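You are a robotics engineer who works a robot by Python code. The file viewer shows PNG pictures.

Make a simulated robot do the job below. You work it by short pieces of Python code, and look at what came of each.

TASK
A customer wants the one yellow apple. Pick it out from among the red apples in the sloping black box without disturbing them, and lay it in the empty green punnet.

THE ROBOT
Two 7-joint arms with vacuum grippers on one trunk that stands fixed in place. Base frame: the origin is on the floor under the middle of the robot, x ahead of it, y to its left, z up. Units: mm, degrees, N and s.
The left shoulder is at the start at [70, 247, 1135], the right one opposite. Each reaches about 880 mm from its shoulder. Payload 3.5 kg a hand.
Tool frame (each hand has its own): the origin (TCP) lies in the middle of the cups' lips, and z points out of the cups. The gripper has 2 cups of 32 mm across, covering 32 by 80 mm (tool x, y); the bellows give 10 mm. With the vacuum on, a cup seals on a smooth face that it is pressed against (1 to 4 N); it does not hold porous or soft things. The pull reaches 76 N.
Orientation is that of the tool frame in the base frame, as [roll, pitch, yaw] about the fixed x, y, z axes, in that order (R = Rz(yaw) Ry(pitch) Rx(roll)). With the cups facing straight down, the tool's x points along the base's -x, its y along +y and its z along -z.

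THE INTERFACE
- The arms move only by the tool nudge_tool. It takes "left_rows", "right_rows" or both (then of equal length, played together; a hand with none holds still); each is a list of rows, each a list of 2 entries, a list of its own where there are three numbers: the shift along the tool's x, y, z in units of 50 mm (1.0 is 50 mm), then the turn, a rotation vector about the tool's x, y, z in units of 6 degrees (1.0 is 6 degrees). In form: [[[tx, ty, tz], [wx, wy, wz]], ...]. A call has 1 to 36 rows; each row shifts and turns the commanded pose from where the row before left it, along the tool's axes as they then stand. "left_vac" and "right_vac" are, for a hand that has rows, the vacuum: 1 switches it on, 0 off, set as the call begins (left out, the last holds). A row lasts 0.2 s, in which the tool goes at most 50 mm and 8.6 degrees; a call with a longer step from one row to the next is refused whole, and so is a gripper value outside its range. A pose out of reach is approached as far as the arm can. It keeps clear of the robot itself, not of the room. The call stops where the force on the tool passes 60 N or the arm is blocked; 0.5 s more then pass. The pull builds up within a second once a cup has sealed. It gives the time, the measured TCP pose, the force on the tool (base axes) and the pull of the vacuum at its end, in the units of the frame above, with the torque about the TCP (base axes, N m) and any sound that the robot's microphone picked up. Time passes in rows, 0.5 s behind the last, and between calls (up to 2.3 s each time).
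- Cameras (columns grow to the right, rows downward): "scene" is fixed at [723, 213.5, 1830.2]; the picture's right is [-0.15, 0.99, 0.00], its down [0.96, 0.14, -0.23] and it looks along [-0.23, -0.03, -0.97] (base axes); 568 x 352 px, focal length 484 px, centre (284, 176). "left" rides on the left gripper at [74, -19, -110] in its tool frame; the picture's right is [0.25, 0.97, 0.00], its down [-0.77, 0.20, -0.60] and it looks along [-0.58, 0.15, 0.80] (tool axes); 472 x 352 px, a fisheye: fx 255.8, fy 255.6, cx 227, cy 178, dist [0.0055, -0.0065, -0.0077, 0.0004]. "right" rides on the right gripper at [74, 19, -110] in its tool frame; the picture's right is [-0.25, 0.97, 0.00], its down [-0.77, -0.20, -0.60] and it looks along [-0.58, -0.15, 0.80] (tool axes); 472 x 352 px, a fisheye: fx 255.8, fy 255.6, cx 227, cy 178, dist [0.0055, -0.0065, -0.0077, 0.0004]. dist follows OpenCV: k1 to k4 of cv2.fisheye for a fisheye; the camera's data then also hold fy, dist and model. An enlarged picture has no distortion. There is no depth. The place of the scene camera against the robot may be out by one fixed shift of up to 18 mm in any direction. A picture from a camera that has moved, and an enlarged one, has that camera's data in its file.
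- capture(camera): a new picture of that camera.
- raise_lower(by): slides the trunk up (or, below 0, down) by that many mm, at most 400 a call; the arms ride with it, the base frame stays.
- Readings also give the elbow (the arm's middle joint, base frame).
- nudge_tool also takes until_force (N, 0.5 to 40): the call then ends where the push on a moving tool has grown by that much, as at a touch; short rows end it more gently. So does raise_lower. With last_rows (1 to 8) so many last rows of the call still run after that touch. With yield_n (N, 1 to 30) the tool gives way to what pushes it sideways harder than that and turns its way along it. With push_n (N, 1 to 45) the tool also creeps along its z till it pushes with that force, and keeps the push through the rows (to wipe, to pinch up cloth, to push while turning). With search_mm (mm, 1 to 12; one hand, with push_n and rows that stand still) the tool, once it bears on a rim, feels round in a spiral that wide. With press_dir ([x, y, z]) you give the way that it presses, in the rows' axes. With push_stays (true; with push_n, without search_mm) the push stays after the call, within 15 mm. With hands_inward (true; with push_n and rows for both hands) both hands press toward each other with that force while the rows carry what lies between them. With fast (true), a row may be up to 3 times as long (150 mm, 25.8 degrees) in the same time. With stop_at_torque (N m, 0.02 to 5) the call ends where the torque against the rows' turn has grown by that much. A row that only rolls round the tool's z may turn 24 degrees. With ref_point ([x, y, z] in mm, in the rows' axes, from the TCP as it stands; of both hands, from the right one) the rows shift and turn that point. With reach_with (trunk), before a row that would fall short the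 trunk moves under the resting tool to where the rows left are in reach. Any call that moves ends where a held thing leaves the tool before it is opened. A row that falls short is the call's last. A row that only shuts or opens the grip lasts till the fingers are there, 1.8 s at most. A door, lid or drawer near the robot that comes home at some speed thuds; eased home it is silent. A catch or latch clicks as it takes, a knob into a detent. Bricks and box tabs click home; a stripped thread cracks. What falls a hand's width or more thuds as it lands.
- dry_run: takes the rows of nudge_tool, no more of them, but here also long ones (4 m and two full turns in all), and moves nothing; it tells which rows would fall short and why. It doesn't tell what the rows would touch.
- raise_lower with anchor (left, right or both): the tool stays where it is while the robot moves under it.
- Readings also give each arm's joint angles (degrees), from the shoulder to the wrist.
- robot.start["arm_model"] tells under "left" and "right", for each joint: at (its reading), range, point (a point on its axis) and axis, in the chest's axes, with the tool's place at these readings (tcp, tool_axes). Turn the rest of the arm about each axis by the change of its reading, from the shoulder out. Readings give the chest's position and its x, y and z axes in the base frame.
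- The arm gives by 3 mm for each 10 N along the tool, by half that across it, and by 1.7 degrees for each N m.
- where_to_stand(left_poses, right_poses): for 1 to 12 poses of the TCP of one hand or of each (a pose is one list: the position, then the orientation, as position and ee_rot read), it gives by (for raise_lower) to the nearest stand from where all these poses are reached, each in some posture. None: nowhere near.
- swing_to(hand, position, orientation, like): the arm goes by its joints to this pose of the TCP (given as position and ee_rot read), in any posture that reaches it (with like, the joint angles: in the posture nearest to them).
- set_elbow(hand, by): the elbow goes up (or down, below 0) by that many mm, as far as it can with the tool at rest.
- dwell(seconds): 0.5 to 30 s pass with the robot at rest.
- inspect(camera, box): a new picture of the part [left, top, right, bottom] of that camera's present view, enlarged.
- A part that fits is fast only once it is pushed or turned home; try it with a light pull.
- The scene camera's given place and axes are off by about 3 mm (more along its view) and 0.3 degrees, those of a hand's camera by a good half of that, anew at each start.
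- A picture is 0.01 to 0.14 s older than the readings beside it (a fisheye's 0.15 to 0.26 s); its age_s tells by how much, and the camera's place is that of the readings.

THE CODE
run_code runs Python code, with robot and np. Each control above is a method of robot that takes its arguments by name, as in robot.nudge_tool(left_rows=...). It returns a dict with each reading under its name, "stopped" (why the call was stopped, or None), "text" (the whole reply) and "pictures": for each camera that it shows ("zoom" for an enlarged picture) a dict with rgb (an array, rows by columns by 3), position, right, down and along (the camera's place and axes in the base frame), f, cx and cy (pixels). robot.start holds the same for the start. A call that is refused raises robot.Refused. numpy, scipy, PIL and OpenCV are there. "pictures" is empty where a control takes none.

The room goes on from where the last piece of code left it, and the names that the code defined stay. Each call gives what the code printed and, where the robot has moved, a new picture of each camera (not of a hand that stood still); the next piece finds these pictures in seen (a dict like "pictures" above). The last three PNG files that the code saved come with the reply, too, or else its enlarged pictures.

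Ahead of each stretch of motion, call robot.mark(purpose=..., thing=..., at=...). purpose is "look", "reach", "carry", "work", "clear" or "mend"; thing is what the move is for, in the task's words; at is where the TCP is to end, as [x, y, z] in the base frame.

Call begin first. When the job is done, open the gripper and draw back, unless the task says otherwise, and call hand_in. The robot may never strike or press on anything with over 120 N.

Request:
begin()

```text
The code runs in /workdir/runs/start0.
t: 0.0
left_position: [471.7, 425.7, 1136.8]
left_ee_rot: [179.9, 0.0, -179.9]
left_wrist_force: [0.1, 0.6, -0.2]
left_wrist_torque: [0.01, 0.02, 0.0]
left_pull: 0.0
left_joint angles: [156.6, -3.5, -41.4, 101.6, -34.7, -57.7, -7.8]
left_elbow: [230.8, 245.2, 1455.7]
right_position: [518.6, -108.4, 1192.9]
right_ee_rot: [-180.0, 0.0, 180.0]
right_wrist_force: [-0.3, -0.8, -0.3]
right_wrist_torque: [0.0, 0.01, -0.03]
right_pull: 0.2
right_joint angles: [153.6, 3.7, 40.5, 85.6, 55.1, -66.1, -16.2]
right_elbow: [247.6, -251.2, 1441.5]
trunk travel left (down, up): [-631.0, 209.0]
chest position: [-0.2, 0.6, 1135.1]
chest axes: [[1.0, 0.0004, -0.0001], [-0.0004, 1.0, -0.0001], [0.0001, 0.0001, 1.0]]
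at 0 s; pictures: scene, right, left
```

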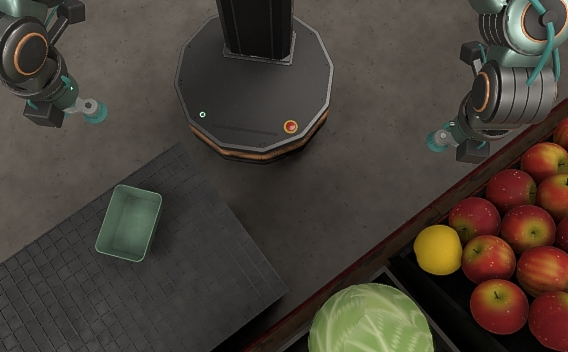

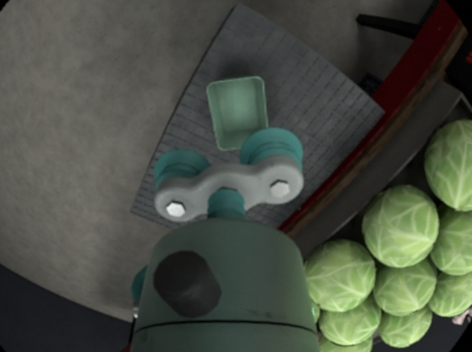

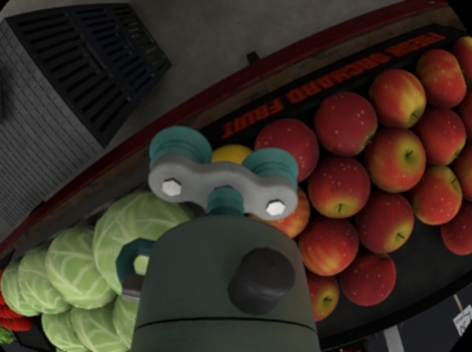

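```python
import numpy as np, cv2
from PIL import Image
print(robot.start.keys())
for k,p in robot.start['pictures'].items():
    print(k,{a:b for a,b in p.items() if a!='rgb'})
print(robot.start['arm_model'])
z1=robot.inspect(camera='scene',box=[388,190,518,310])
z2=robot.inspect(camera='scene',box=[70,165,190,280])
z3=robot.inspect(camera='left',box=[170,100,320,230])
for z in (z1,z2,z3):
    print(z['text']); print({a:(b if a!='rgb' else b.shape) for a,b in z['pictures']['zoom'].items()})
```

```text
dict_keys(['stopped', 'text', 't', 'left_position', 'left_ee_rot', 'left_wrist_force', 'left_wrist_torque', 'left_pull', 'left_joint angles', 'left_elbow', 'right_position', 'right_ee_rot', 'right_wrist_force', 'right_wrist_torque', 'right_pull', 'right_joint angles', 'right_elbow', 'trunk travel left (down, up)', 'chest position', 'chest axes', 'pictures', 'arm_model'])
scene {'position': array([ 723. ,  213.5, 1830.2]), 'right': array([-0.1481,  0.989 ,  0.    ]), 'down': array([ 0.9615,  0.144 , -0.2342]), 'along': array([-0.2316, -0.0347, -0.9722]), 'f': 483.6, 'cx': 284.0, 'cy': 176.0, 'age_s': 0.095}
right {'position': array([ 444.8,  -87.8, 1303.5]), 'right': array([0.2508, 0.968 , 0.0013]), 'down': array([ 0.7711, -0.2005,  0.6043]), 'along': array([ 0.5852, -0.1506, -0.7968]), 'f': 255.8, 'cx': 227.0, 'cy': 178.0, 'fy': 255.6, 'dist': array([ 0.0055, -0.0065, -0.0077,  0.0004]), 'model': 'fisheye', 'age_s': 0.211}
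left {'position': array([ 398.1,  407.8, 1247. ]), 'right': array([-2.523e-01,  9.676e-01,  9.000e-04]), 'down': array([0.7706, 0.2004, 0.605 ]), 'along': array([ 0.5852,  0.1533, -0.7962]), 'f': 255.8, 'cx': 227.0, 'cy': 178.0, 'fy': 255.6, 'dist': array([ 0.0055, -0.0065, -0.0077,  0.0004]), 'model': 'fisheye', 'age_s': 0.186}
{'left': {'at': [156.61, -3.47, -41.42, 101.57, -34.7, -57.69, -7.84], 'range': [[-66.0, 170.0], [-23.0, 147.0], [-147.0, 147.0], [2.0, 144.0], [-84.0, 84.0], [-115.0, 115.0], [-172.0, 172.0]], 'point': [[69.9, 174.1, 0.1], [69.9, 246.6, 0.1], [112.3, 240.1, 98.3], [233.2, 245.5, 319.3], [406.0, 416.5, 233.1], [471.0, 425.5, 191.6], [471.1, 425.6, 136.6]], 'axis': [[0.0, -1.0, -0.0001], [-0.9179, 0.0, 0.3969], [-0.3961, 0.0606, -0.9162], [-0.5893, 0.7485, 0.3043], [0.5294, 0.0731, 0.8452], [0.137, -0.9906, -0.0001], [-0.0002, -0.0001, 1.0]], 'slides': [False, False, False, False, False, False, False], 'tcp': [471.1, 425.6, 1.6], 'tool_axes': [[-1.0, -0.0006, -0.0002], [-0.0006, 1.0, 0.0001], [0.0002, 0.0001, -1.0]]}, 'right': {'at': [153.58, 3.71, 40.53, 85.63, 55.1, -66.05, -16.24], 'range': [[-66.0, 170.0], [-23.0, 147.0], [-147.0, 147.0], [2.0, 144.0], [-84.0, 84.0], [-115.0, 115.0], [-172.0, 172.0]], 'point': [[69.9, -174.3, 0.1], [69.9, -246.8, 0.1], [117.4, -253.7, 95.8], [250.2, -249.8, 310.0], [449.5, -89.0, 279.2], [517.7, -108.8, 247.7], [517.7, -108.8, 192.7]], 'axis': [[0.0, -1.0, -0.0001], [0.8956, 0.0, -0.4448], [0.4439, -0.0649, 0.8937], [-0.5602, 0.7584, 0.3332], [-0.3893, 0.1141, -0.914], [-0.2792, -0.9602, -0.0009], [0.0005, 0.0008, -1.0]], 'slides': [False, False, False, False, False, False, False], 'tcp': [517.8, -108.7, 57.7], 'tool_axes': [[-1.0, -0.0005, -0.0005], [-0.0005, 1.0, 0.0008], [0.0005, 0.0008, -1.0]]}}
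2.93 times; it has an f, cx and cy of its own
{'position': array([ 723. ,  213.5, 1830.2]), 'right': array([-0.1481,  0.989 ,  0.    ]), 'down': array([ 0.9615,  0.144 , -0.2342]), 'along': array([-0.2316, -0.0347, -0.9722]), 'f': 1418.4, 'cx': -211.7, 'cy': -41.1, 'age_s': 0.095, 'rgb': (352, 568, 3)}
3.06 times; it has an f, cx and cy of its own
{'position': array([ 723. ,  213.5, 1830.2]), 'right': array([-0.1481,  0.989 ,  0.    ]), 'down': array([ 0.9615,  0.144 , -0.2342]), 'along': array([-0.2316, -0.0347, -0.9722]), 'f': 1480.1, 'cx': 755.4, 'cy': 33.7, 'age_s': 0.095, 'rgb': (352, 568, 3)}
2.94 times; it has an f, cx and cy of its own
{'position': array([ 398.1,  407.8, 1247. ]), 'right': array([-2.523e-01,  9.676e-01,  9.000e-04]), 'down': array([0.7706, 0.2004, 0.605 ]), 'along': array([ 0.5852,  0.1533, -0.7962]), 'f': 752.8, 'cx': 175.8, 'cy': 278.7, 'age_s': 0.186, 'rgb': (472, 472, 3)}
at 0 s; pictures: 002_zoom.png, 003_zoom.png, 004_zoom.png
```

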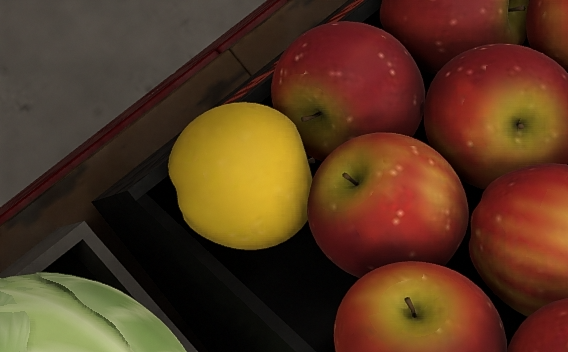

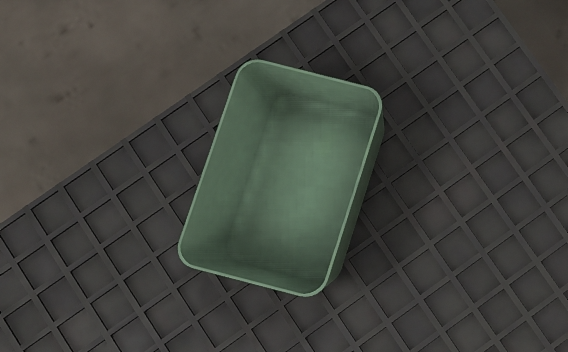

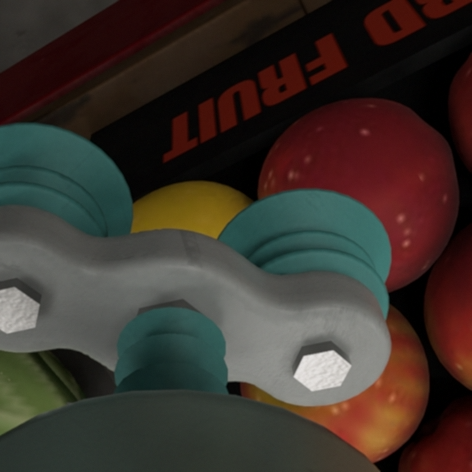

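```python
P0=robot.start['pictures']
def ray(p,u,v):
    if p.get('model')=='fisheye':
        K=np.array([[p['f'],0,p['cx']],[0,p['fy'],p['cy']],[0,0,1]])
        xd=(u-p['cx'])/p['f']; yd=(v-p['cy'])/p['fy']
        td=np.hypot(xd,yd); t=td; k=p['dist']
        for _ in range(30):
            t=td/(1+k[0]*t**2+k[1]*t**4+k[2]*t**6+k[3]*t**8)
        c=np.array([np.sin(t)*xd/td,np.sin(t)*yd/td,np.cos(t)])
    else:
        c=np.array([(u-p['cx'])/p['f'],(v-p['cy'])/p['f'],1.0])
    d=c[0]*np.array(p['right'])+c[1]*np.array(p['down'])+c[2]*np.array(p['along'])
    return np.array(p['position'],float),d/np.linalg.norm(d)
def proj(p,X):
    d=np.array(X,float)-p['position']
    c=np.array([d@p['right'],d@p['down'],d@p['along']])
    if p.get('model')=='fisheye':
        r=np.hypot(c[0],c[1]); t=np.arctan2(r,c[2]); k=p['dist']
        td=t*(1+k[0]*t**2+k[1]*t**4+k[2]*t**6+k[3]*t**8)
        return np.array([p['cx']+p['f']*td*c[0]/r,p['cy']+p['fy']*td*c[1]/r])
    return np.array([p['cx']+p['f']*c[0]/c[2],p['cy']+p['f']*c[1]/c[2]])
def tri(*rays):
    A=np.zeros((3,3));b=np.zeros(3)
    for o,d in rays:
        M=np.eye(3)-np.outer(d,d);A+=M;b+=M@o
    X=np.linalg.solve(A,b)
    return X,[float(np.linalg.norm(np.cross(X-o,d))) for o,d in rays]
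def atz(r,z):
    o,d=r; return o+d*(z-o[2])/d[2]
Z1=z1['pictures']['zoom'];Z2=z2['pictures']['zoom'];Z3=z3['pictures']['zoom']
Z4=robot.inspect(camera='right',box=[190,65,290,165])['pictures']['zoom']
Z5=robot.inspect(camera='left',box=[250,70,450,270])['pictures']['zoom']
Z6=robot.inspect(camera='scene',box=[400,130,568,340])['pictures']['zoom']
def save(p,name,s=2):
    im=Image.fromarray(p['rgb'] if isinstance(p,dict) else p); im.resize((im.width*s,im.height*s),Image.LANCZOS).save(name)
save(Z4,'a.png');save(Z5,'b.png');save(Z6,'c.png')
```

```text
at 0 s; pictures: a.png, b.png, c.png
```

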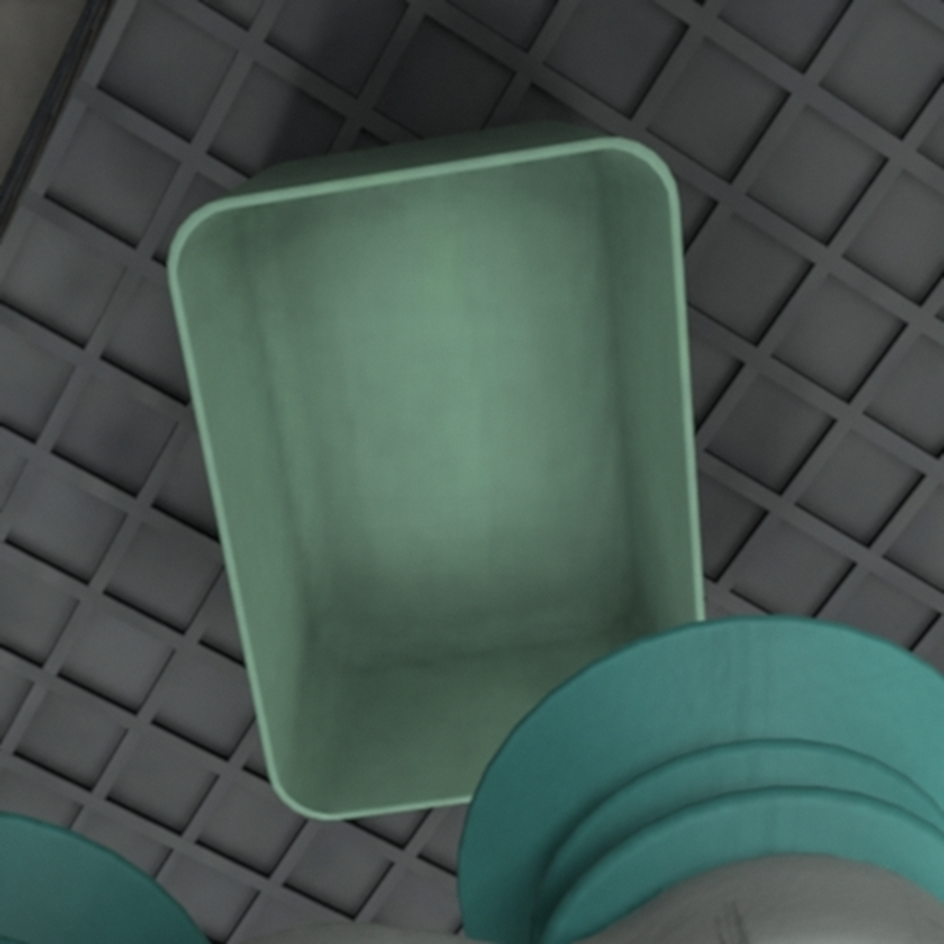

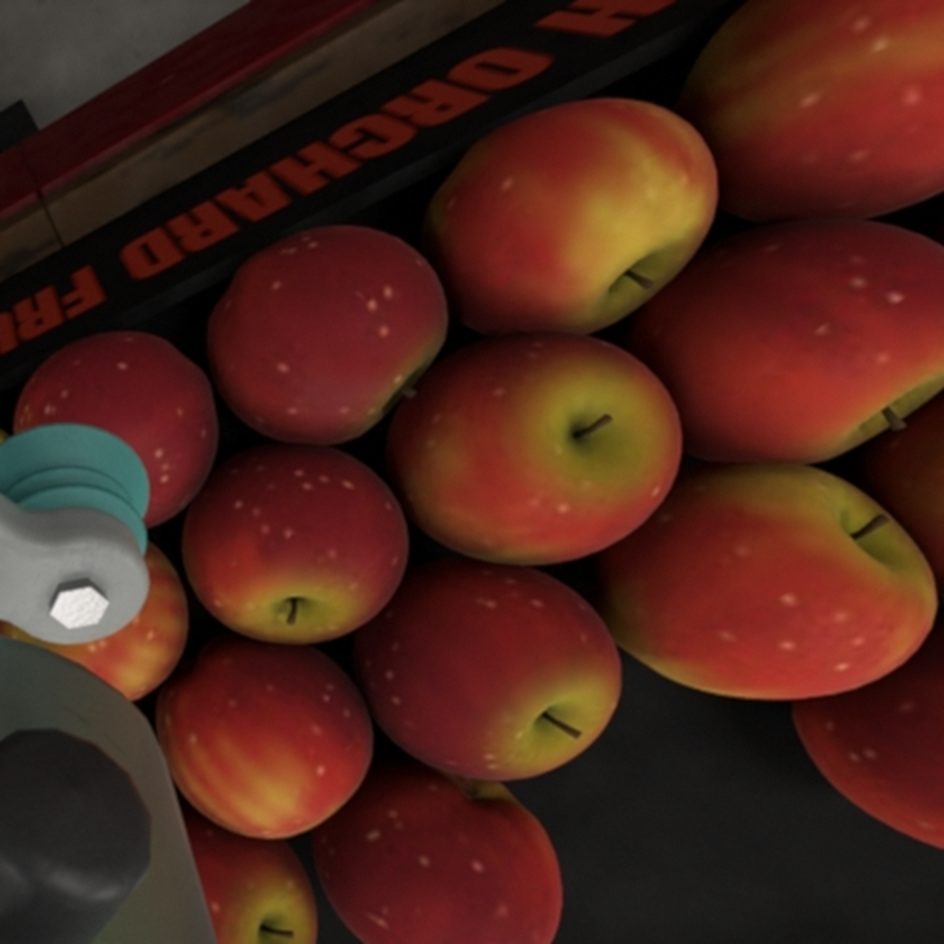

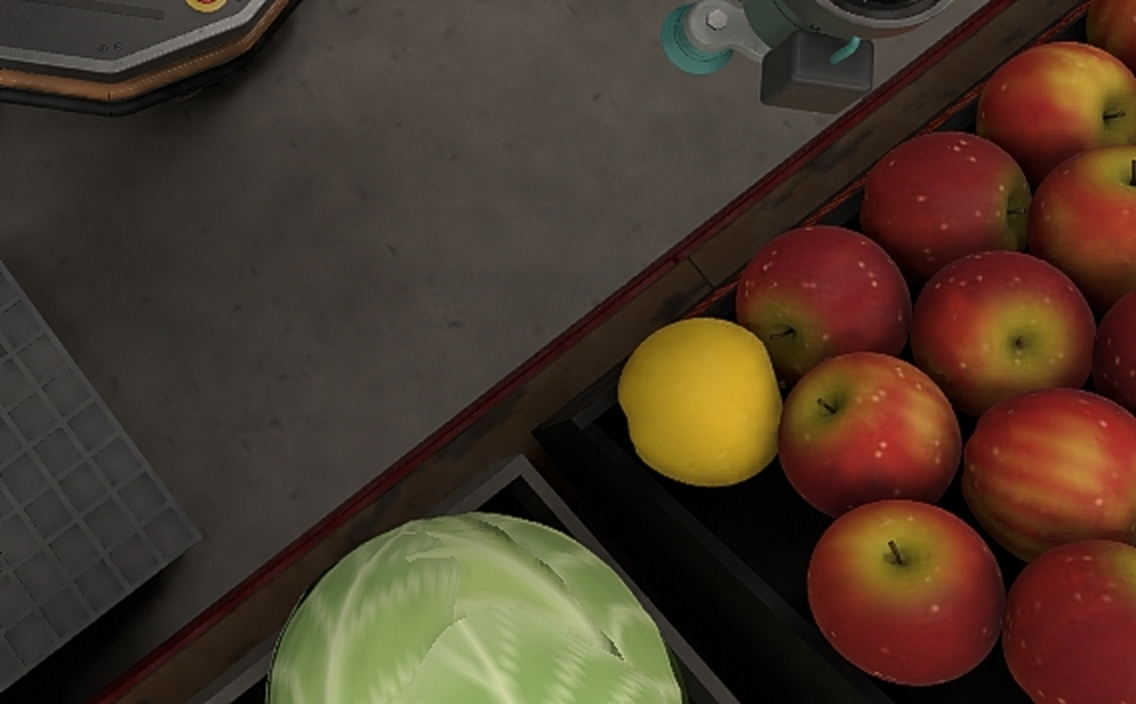

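```python
np.set_printoptions(precision=1,suppress=True)
def h(u,v,s=2): return ((u+0.5)/s-0.5,(v+0.5)/s-0.5)
prs=[((1019,343),(292,620)),((1124,115),(652,286)),((1133,162),(609,418)),((1026,211),(413,394)),((690,259),(39,190)),((712,287),(62,245))]
for a,b in prs:
    print(tri(ray(Z6,*h(*a)),ray(Z5,*h(*b))))
print('punnet')
for a,b in [((244,63),(188,220)),((378,93),(660,155)),((182,261),(290,808))]:
    print(tri(ray(Z2,*a),ray(Z4,*h(*b))))
Z7=robot.inspect(camera='scene',box=[415,110,495,170])['pictures']['zoom']
Z8=robot.inspect(camera='scene',box=[50,80,130,140])['pictures']['zoom']
Z9=robot.inspect(camera='scene',box=[405,220,470,280])['pictures']['zoom']
for Z,n,tcp in((Z7,'a.png',robot.start['left_position']),(Z8,'b.png',robot.start['right_position'])):
    im=cv2.resize(Z['rgb'],None,fx=2,fy=2,interpolation=cv2.INTER_CUBIC)
    for s in(-24,24):
        for t in np.linspace(0,6.28,40):
            q=proj(Z,np.array(tcp)+[16*np.cos(t),s+16*np.sin(t),0])*2+0.5
            cv2.circle(im,(int(q[0]),int(q[1])),1,(255,0,0),-1)
    save(im,n,1)
save(Z9,'c.png')
```

```text
(array([ 568.2,  601.1, 1035.4]), [2.828278572004086, 2.828278572003734])
(array([427.5, 677.8, 987.8]), [2.2168027619511808, 2.216802761950886])
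(array([ 464.5,  662.7, 1024.2]), [1.9928928912884536, 1.992892891288596])
(array([487.1, 628.1, 983.6]), [3.0975077268253477, 3.097507726825482])
(array([495.2, 503.2, 793.6]), [7.280787242656761, 7.28078724265648])
(array([515.4, 518.5, 808.9]), [2.830095132437858, 2.8300951324379313])
punnet
(array([ 562.2, -152.3,  865.8]), [3.262286399445752, 3.2622863994456655])
(array([570.6, -59.7, 872.2]), [1.3625730536860965, 1.362573053686061])
(array([ 697.2, -167.1,  859.2]), [0.5376532899493616, 0.5376532899492995])
at 0 s; pictures: a.png, b.png, c.png
```

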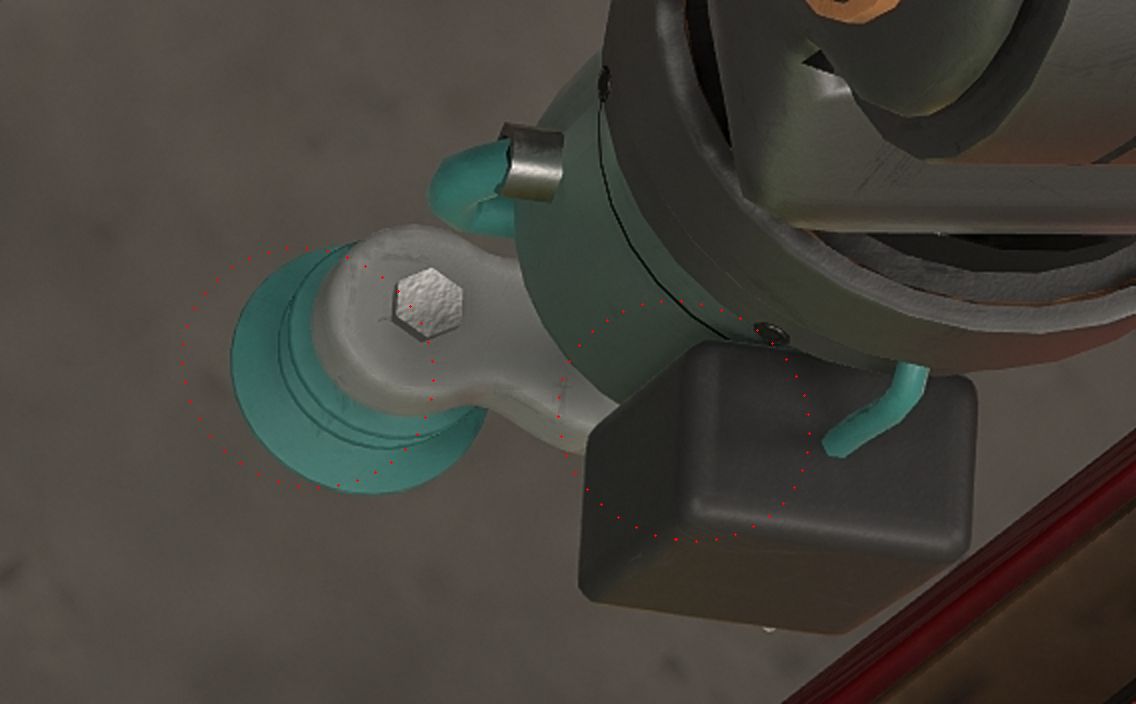

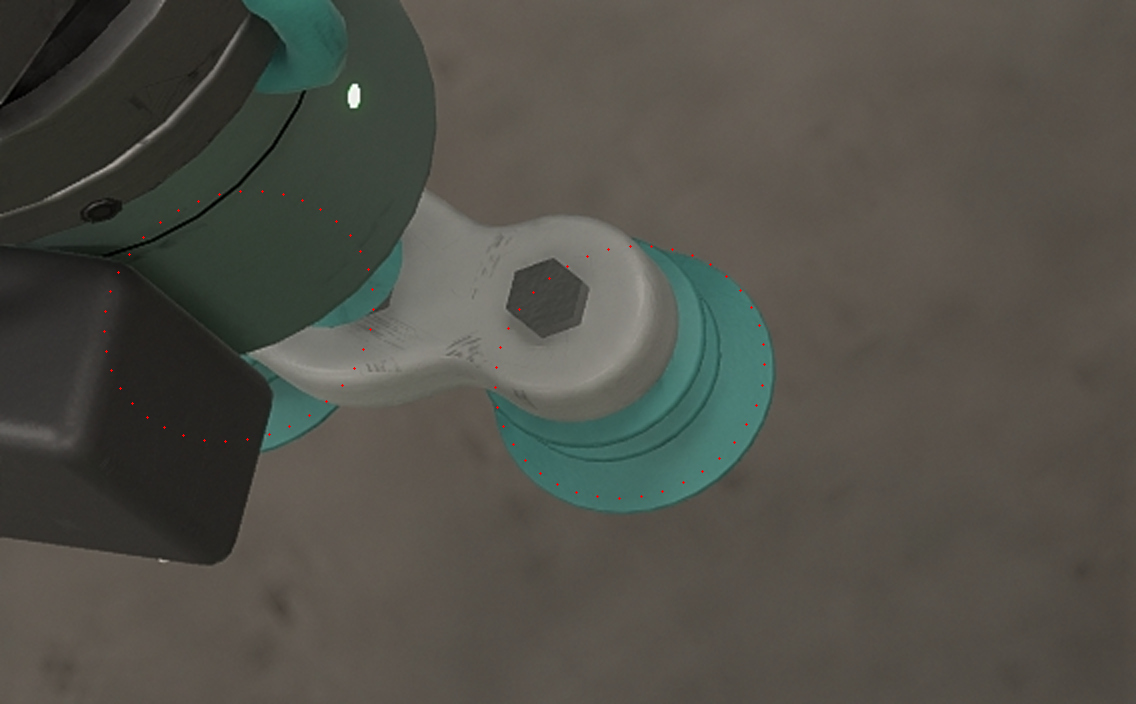

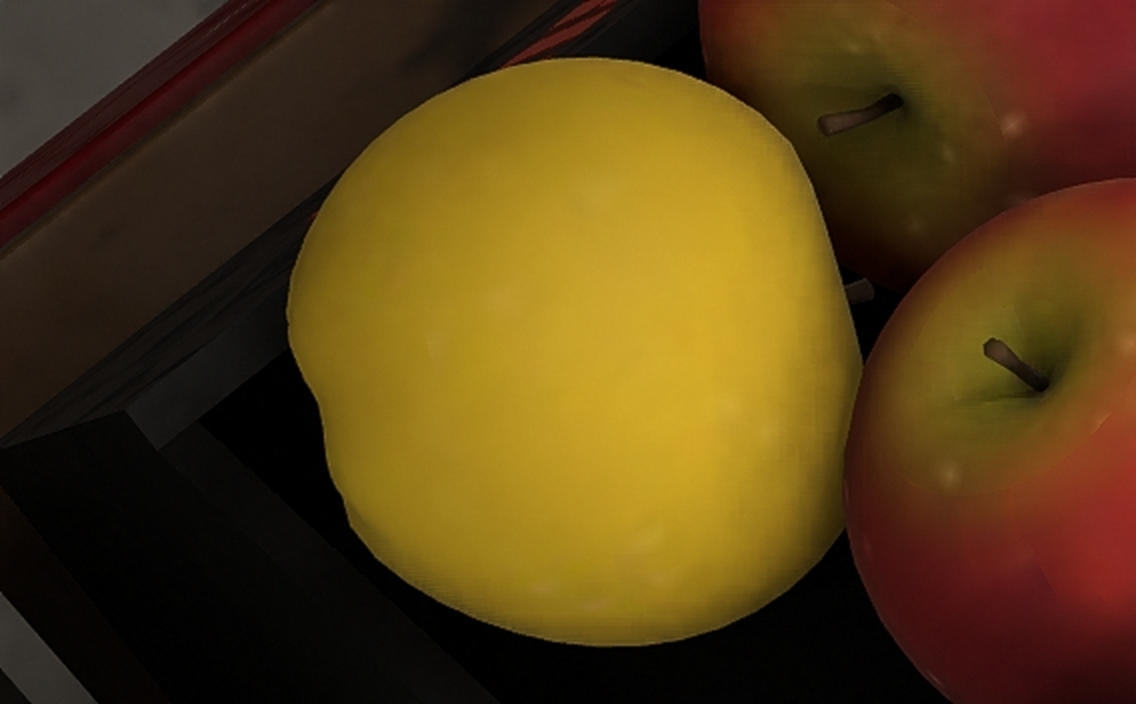

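```python
from scipy.optimize import least_squares
from scipy.spatial.transform import Rotation as Rot
def sh(p,s):
    q=dict(p); q['position']=np.array(p['position'])+s; return q
cupL=[(232,362),(240,313),(262,279),(300,254),(248,430),(285,470),(330,489),(368,493),(415,485),(455,460),(480,424)]
cupR=[(774,370),(765,322),(740,283),(700,254),(762,428),(730,472),(680,503),(620,513),(565,501),(520,466),(497,420)]
cupR2=[(265,450),(300,436),(334,410)]
L0=np.array(robot.start['left_position']);R0=np.array(robot.start['right_position'])
def res(x):
    s=x[:3];r=x[3];out=[]
    for pts,Z,c in((cupL,Z7,L0+[0,-24,0]),(cupR,Z8,R0+[0,24,0]),(cupR2,Z8,R0+[0,-24,0])):
        for q in pts:
            X=atz(ray(sh(Z,s),*h(*q)),c[2]); out.append(np.linalg.norm(X-c)-r)
    return np.array(out)
f=least_squares(res,[0,0,0,16]);print(f.x,np.abs(f.fun).max())
S=f.x[:3]
for a,b in prs:
    print(tri(ray(sh(Z6,S),*h(*a)),ray(Z5,*h(*b))))
for a,b in [((244,63),(188,220)),((378,93),(660,155)),((182,261),(290,808))]:
    print(tri(ray(sh(Z2,S),*a),ray(Z4,*h(*b))))
def ymask(p):
    hsv=cv2.cvtColor(p['rgb'],cv2.COLOR_RGB2HSV)
    m=((hsv[...,0]>=19)&(hsv[...,0]<=32)&(hsv[...,1]>140)&(hsv[...,2]>50)).astype(np.uint8)
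    m=cv2.morphologyEx(m,cv2.MORPH_OPEN,np.ones((3,3),np.uint8))
    return m
ys=[(290,310),(305,235),(345,170),(410,112),(490,73),(580,57),(670,69),(740,103),(790,145),(862,365),(843,528),(780,593),(700,634),(610,646),(520,634),(440,603),(380,560),(350,523)]
yl=[(134,203),(160,188),(195,181),(225,186),(252,200)]
def sph_res(x,obs):
    return np.array([np.linalg.norm(np.cross(x[:3]-o,d))-x[3] for o,d in obs])
obs=[ray(sh(Z9,S),*h(*q)) for q in ys]+[ray(Z3,*q) for q in yl]
f=least_squares(sph_res,[600,470,980,40],args=(obs,));print(f.x,f.fun)
```

```text
[-2.7 -4.2 -7.3 16.5] 0.9548572008953986
(array([ 566.1,  595.3, 1037.9]), [0.15044002700544093, 0.15044002700565817])
(array([428. , 667.8, 994.9]), [0.17288893847693962, 0.17288893847717676])
(array([ 464. ,  653.8, 1029.4]), [0.4820492757024201, 0.48204927570239503])
(array([486.2, 620.9, 988.3]), [0.23359911819145182, 0.23359911819144377])
(array([494.4, 500.2, 793.3]), [4.159422521174528, 4.159422521174423])
(array([514.6, 515. , 809.9]), [0.31474207496337026, 0.314742074963292])
(array([ 561.3, -151.9,  869.9]), [3.5136057659322226, 3.513605765932083])
(array([569.5, -60.3, 876.7]), [1.7150780313959488, 1.7150780313958918])
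(array([ 694.8, -166.5,  863.7]), [0.7418811957521061, 0.7418811957519089])
[606.5 470.8 954.8  43.7] [-0.6  0.  -0.2 -0.3  0.   0.7  1.2  0.8  0.2 -3.9  0.6  0.7  0.7  0.2
 -0.1  0.2  0.4 -0.1 -0.4 -0.7 -0.3  0.1  0.8]
at 0 s; pictures: none, as the robot has not moved
```

```python
Y=f.x.copy()
def fit_s(obs,x0):
    f=least_squares(sph_res,x0,args=(obs,));return f.x,np.abs(f.fun).max()
A=fit_s([ray(sh(Z1,S),*q) for q in [(272,90),(290,47),(320,26),(350,20),(385,29),(412,55),(425,95),(418,128)]]+[ray(Z3,*q) for q in [(259,185),(275,142),(310,112),(370,97),(420,111),(450,148),(459,195),(447,240),(420,272),(392,290)]],[550,530,960,43])
B=fit_s([ray(sh(Z1,S),*q) for q in [(308,205),(320,168),(350,140),(388,132),(425,143),(455,172),(469,215),(462,245),(320,250),(355,275)]]+[ray(Z3,*q) for q in [(395,307),(420,340),(429,380),(418,422),(378,460)]],[610,550,980,43])
print('A',A,'B',B)
cs=[]
for a,b in [((1003,333),(297,543)),((945,205),(328,334)),((1062,472),(264,738)),((1060,110),(566,217))]:
    X,e=tri(ray(sh(Z6,S),*h(*a)),ray(Z5,*h(*b)));print(X,e);cs.append(X)
cs=np.array(cs+[A[0][:3],B[0][:3],Y[:3]])
u,s_,vt=np.linalg.svd(cs-cs.mean(0));n=vt[2]*np.sign(vt[2,2]);print('normal',np.round(n,3).tolist(),np.degrees(np.arccos(n[2])),(cs-cs.mean(0))@n)
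print(np.linalg.norm(A[0][:3]-Y[:3]),np.linalg.norm(B[0][:3]-Y[:3]),np.linalg.norm(B[0][:3]-A[0][:3]))
ZA=robot.inspect(camera='scene',box=[85,178,175,268])['pictures']['zoom']
ZB=robot.inspect(camera='scene',box=[130,130,310,310])['pictures']['zoom']
ZC=robot.inspect(camera='right',box=[200,0,400,160])['pictures']['zoom']
def gam(p,g=0.6): return (255*(p['rgb']/255.)**g).astype(np.uint8)
save(gam(ZA),'a.png');save(gam(ZB),'b.png');save(gam(ZC),'c.png')
```

```text
A (array([546.4, 530.4, 956.9,  43.7]), np.float64(1.0061164380868988)) B (array([618.4, 541.1, 996.9,  42.5]), np.float64(1.4680361737719565))
[ 554.8  605.7 1001.1] [0.7040509263656797, 0.7040509263657647]
[481.  592.3 960.7] [1.1567370099299692, 1.1567370099301215]
[ 625.8  613.4 1045.9] [0.475249179518618, 0.47524917951863654]
[418.7 651.2 961.7] [0.11925924766131928, 0.11925924766089108]
normal [-0.398, -0.45, 0.799] 36.94848975566293 [-2.1  1.   1.9  0.1 -0.1 -1.8  1. ]
84.69029330482287 82.81908535292139 83.03799737946296
at 0 s; pictures: a.png, b.png, c.png
```

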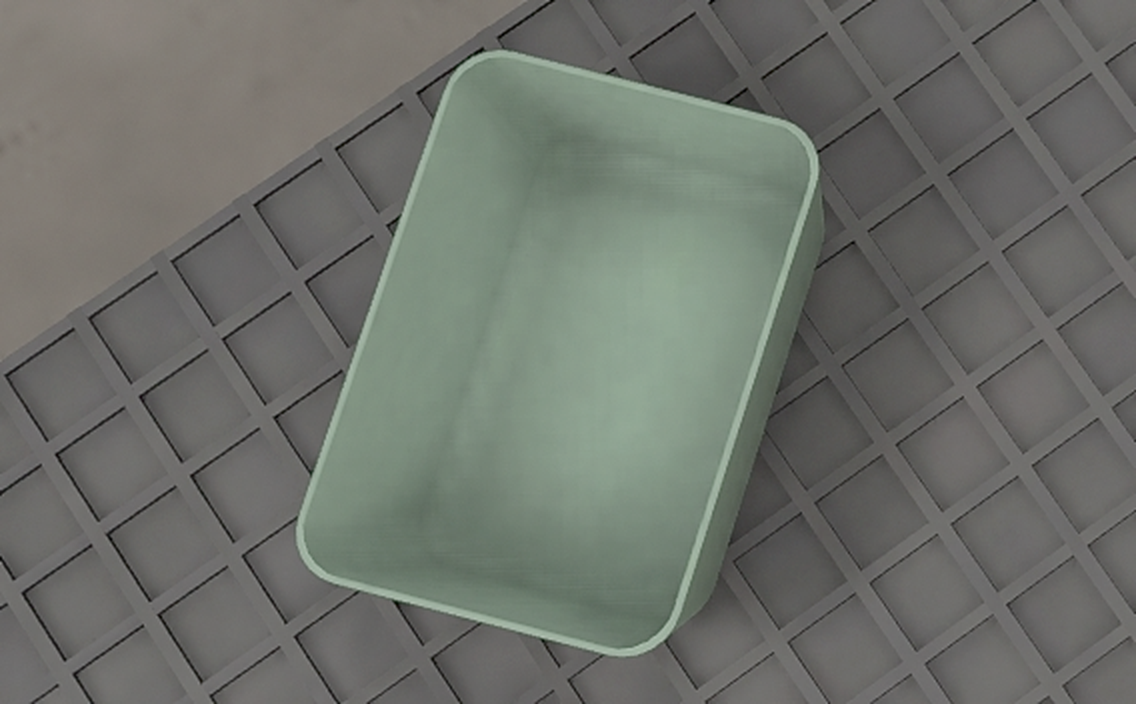

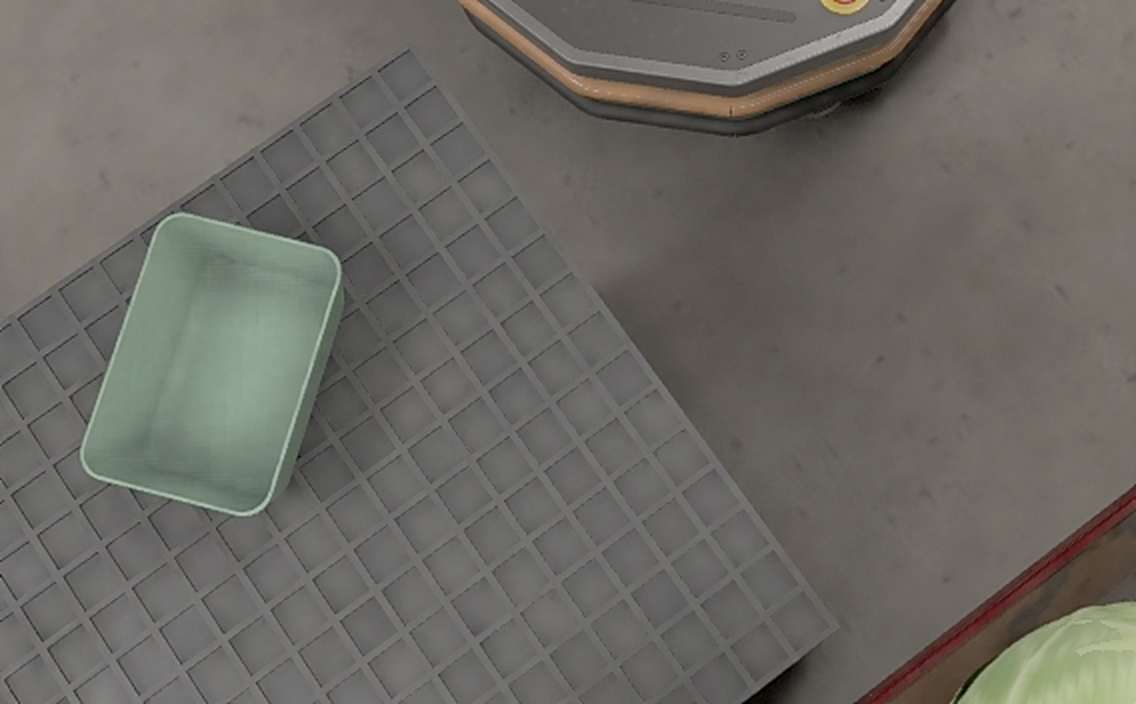

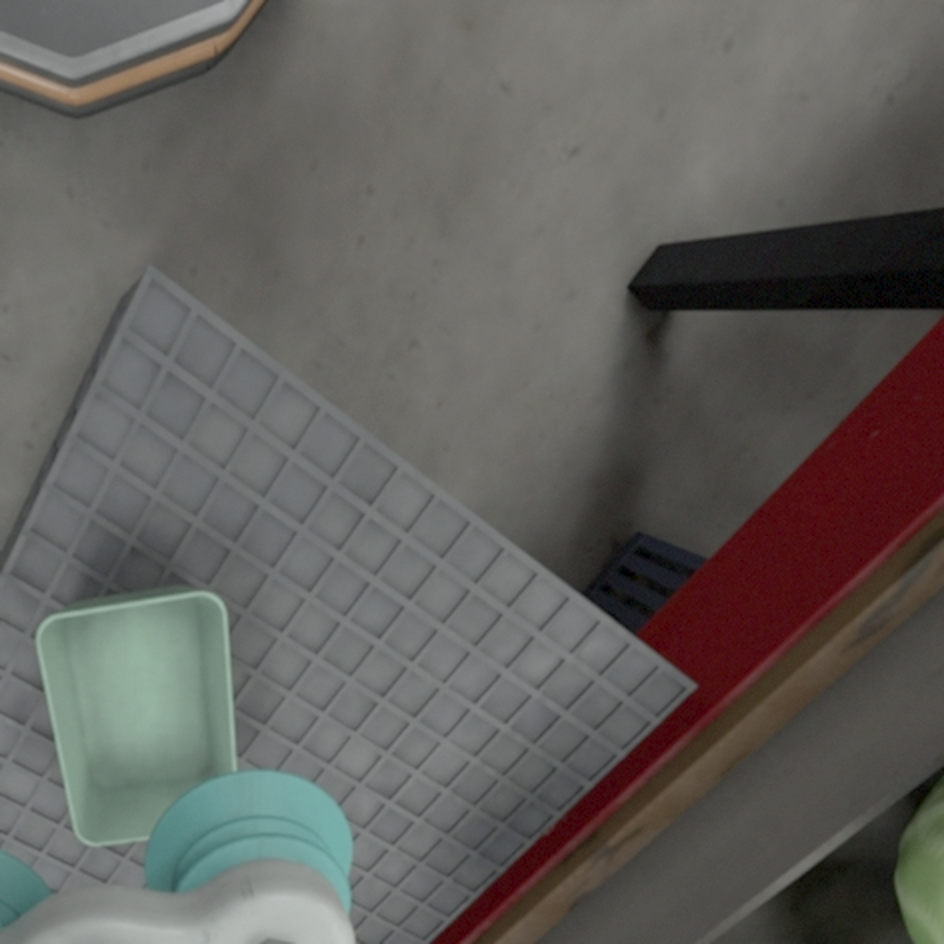

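```python
for a,b in [((410,46),(150,265)),((839,628),(697,686))]:
    print('crate',tri(ray(sh(ZB,S),*h(*a)),ray(ZC,*h(*b))))
ZD=robot.inspect(camera='scene',box=[375,215,535,352])['pictures']['zoom']
ZE=robot.inspect(camera='left',box=[300,130,472,352])['pictures']['zoom']
ZF=robot.inspect(camera='left',box=[180,60,330,190])['pictures']['zoom']
save(gam(ZD,0.4),'a.png');save(gam(P0['left'],0.45),'b.png',3);save(gam(ZF,0.4),'c.png')
```

```text
crate (array([434. , -63.1, 810.6]), [2.9513449161204903, 2.9513449161204464])
crate (array([713.4, 220.1, 812.4]), [1.737614758327043, 1.7376147583270896])
at 0 s; pictures: a.png, b.png, c.png
```

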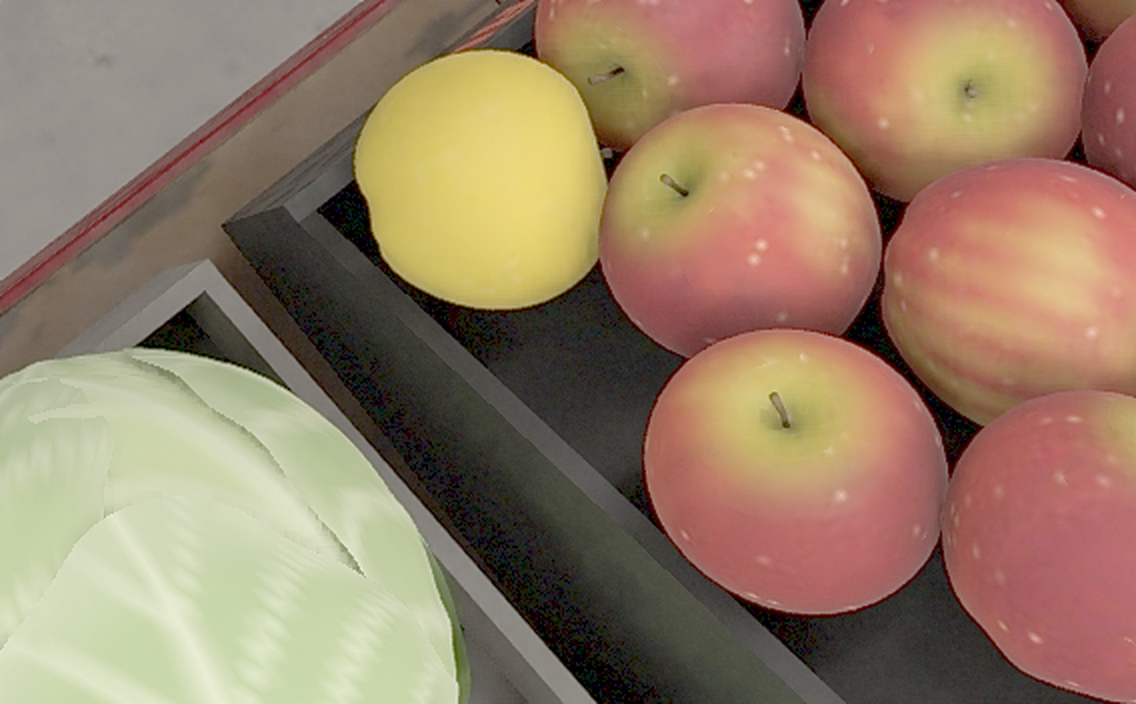

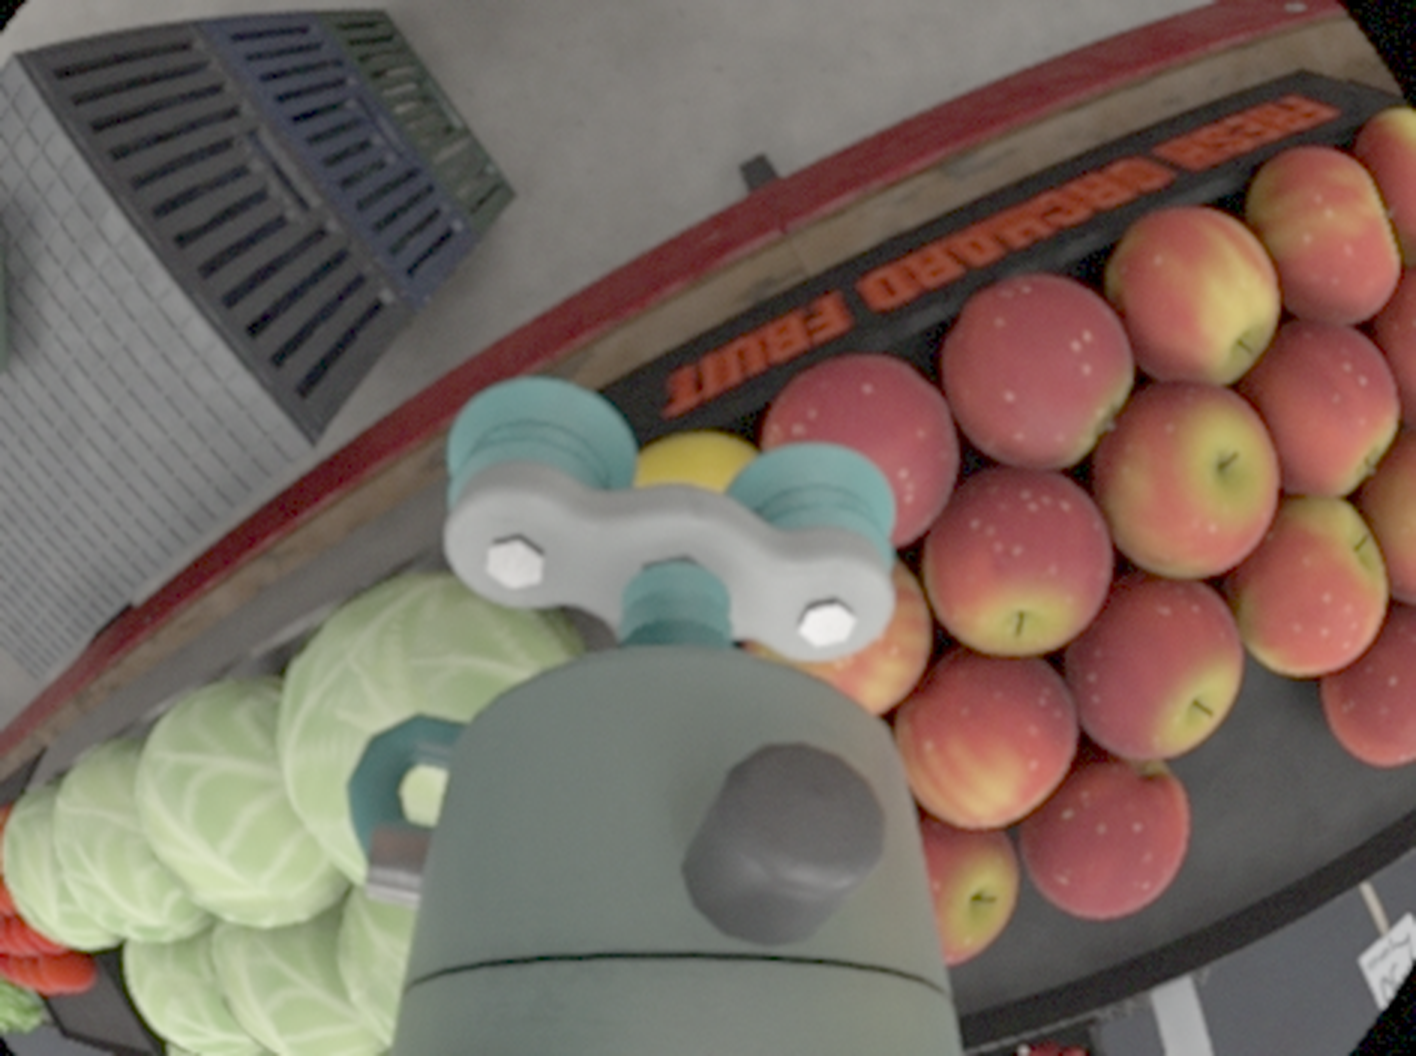

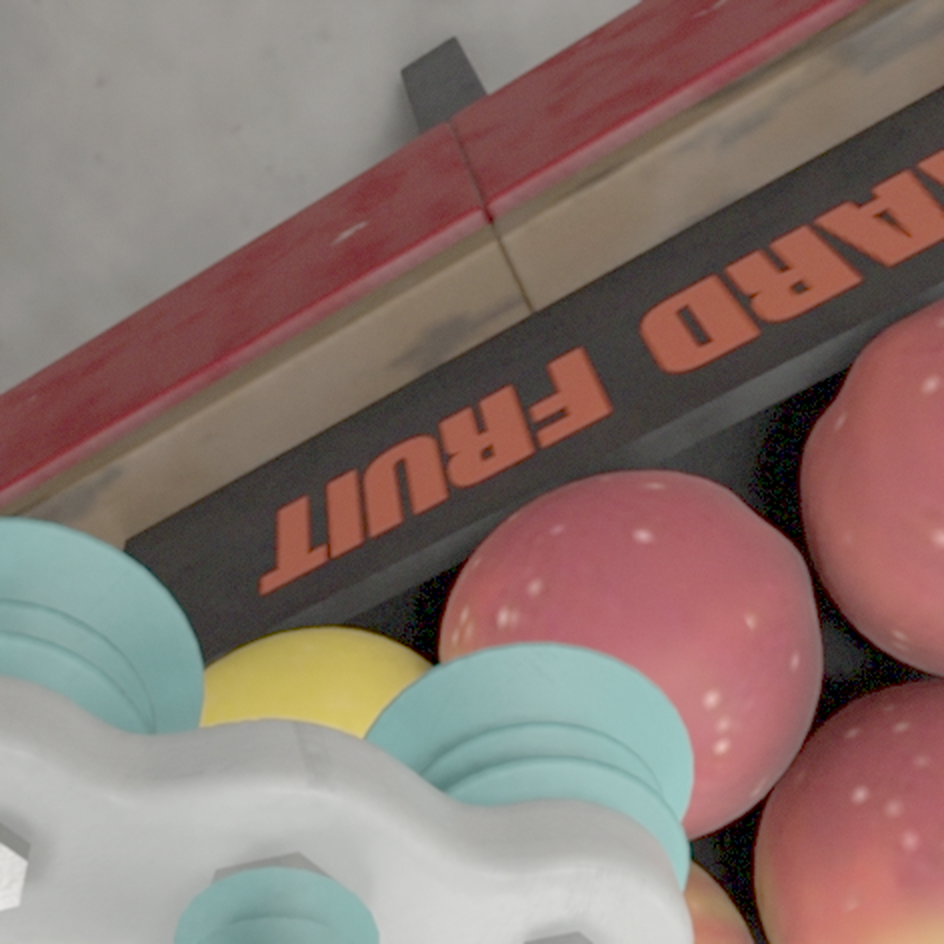

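```python
def pl(p,a,b):
    o,d1=ray(p,*h(*a));_,d2=ray(p,*h(*b));n=np.cross(d1,d2);return o,n/np.linalg.norm(n)
def un(v): v=np.array(v,float);return v/np.linalg.norm(v)
np.set_printoptions(precision=3,suppress=True)
print('corner',tri(ray(sh(ZD,S),*h(222,226)),ray(ZF,*h(125,543))))
o1,n1=pl(ZF,(125,543),(943,87)); e1=un(np.cross(n1,[0,0,1]));print('front',e1)
o2,n2=pl(sh(Z6,S),(110,703),(1015,0));print(un(np.cross(n2,[0,0,1])))
o3,n3=pl(sh(ZD,S),(298,222),(800,703));e2=un(np.cross(n3,e1));print('side',e2,np.degrees(np.arcsin(e2[2])))
o3,n3=pl(sh(ZD,S),(318,210),(845,700));e2=un(np.cross(n3,e1));print('side',e2,np.degrees(np.arcsin(e2[2])))
o3,n3=pl(sh(ZD,S),(209,260),(595,700));e2=un(np.cross(n3,e1));print('cab side',e2,np.degrees(np.arcsin(e2[2])))
# front rim outer top edge
oa,na=pl(ZF,(290,615),(880,312))
for q in [(283,206),(355,130)]:
    o,d=ray(sh(ZD,S),*h(*q));print('rim',o+d*((oa-o)@na)/(d@na))
# punnet rim fit
rimS=[(448,84),(400,222),(350,365),(302,508),(335,583),(450,613),(600,653),(680,620),(740,420),(815,185),(785,121),(650,85),(520,52)]
rimR=[(170,285),(220,530),(270,775),(345,819),(460,805),(705,610),(692,400),(679,200),(590,139),(400,168),(225,197)]
def rr(x):
    cx,cy,z,a,l,w=x;out=[]
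    for pts,Z in((rimS,sh(ZA,S)),(rimR,Z4)):
        for q in pts:
            X=atz(ray(Z,*h(*q)),z)[:2]-[cx,cy]
            u=X@[np.cos(a),np.sin(a)];v=X@[-np.sin(a),np.cos(a)]
            out.append(max(abs(u)-l/2,abs(v)-w/2))
    return np.array(out)
f=least_squares(rr,[630,-115,870,-0.1,145,105]);print(f.x,f.fun)
PUN=f.x
ZG=robot.inspect(camera='scene',box=[385,235,480,325])['pictures']['zoom']
acc=np.mean([robot.inspect(camera='scene',box=[385,235,480,325])['pictures']['zoom']['rgb'] for _ in range(8)],0)
save(np.clip(255*(acc/70.)**0.6,0,255).astype(np.uint8),'a.png')
save(gam(ZE,0.4),'b.png')
save(gam(P0['right'],0.6),'c.png',3)
```

```text
corner (array([621.738, 410.916, 810.886]), [0.14637001449971457, 0.14637001449982967])
front [ 0.707 -0.707  0.   ]
[ 0.709 -0.705  0.   ]
side [-0.587 -0.588 -0.557] -33.83671617316029
side [-0.576 -0.576 -0.58 ] -35.42395619620957
cab side [-0.672 -0.673 -0.31 ] -18.07250386694493
rim [621.697 411.063 916.563]
rim [592.491 431.042 930.136]
[ 631.384 -113.051  870.512   -0.103  140.494  100.063] [ 1.14   1.184  1.293  0.914  0.843  0.722  0.766 -0.481 -1.505 -1.626
 -1.333 -0.972 -1.042 -1.236 -1.497 -1.799 -1.314 -1.017  1.423  1.234
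  0.955  1.067  1.259  1.021]
at 0 s; pictures: a.png, b.png, c.png
```

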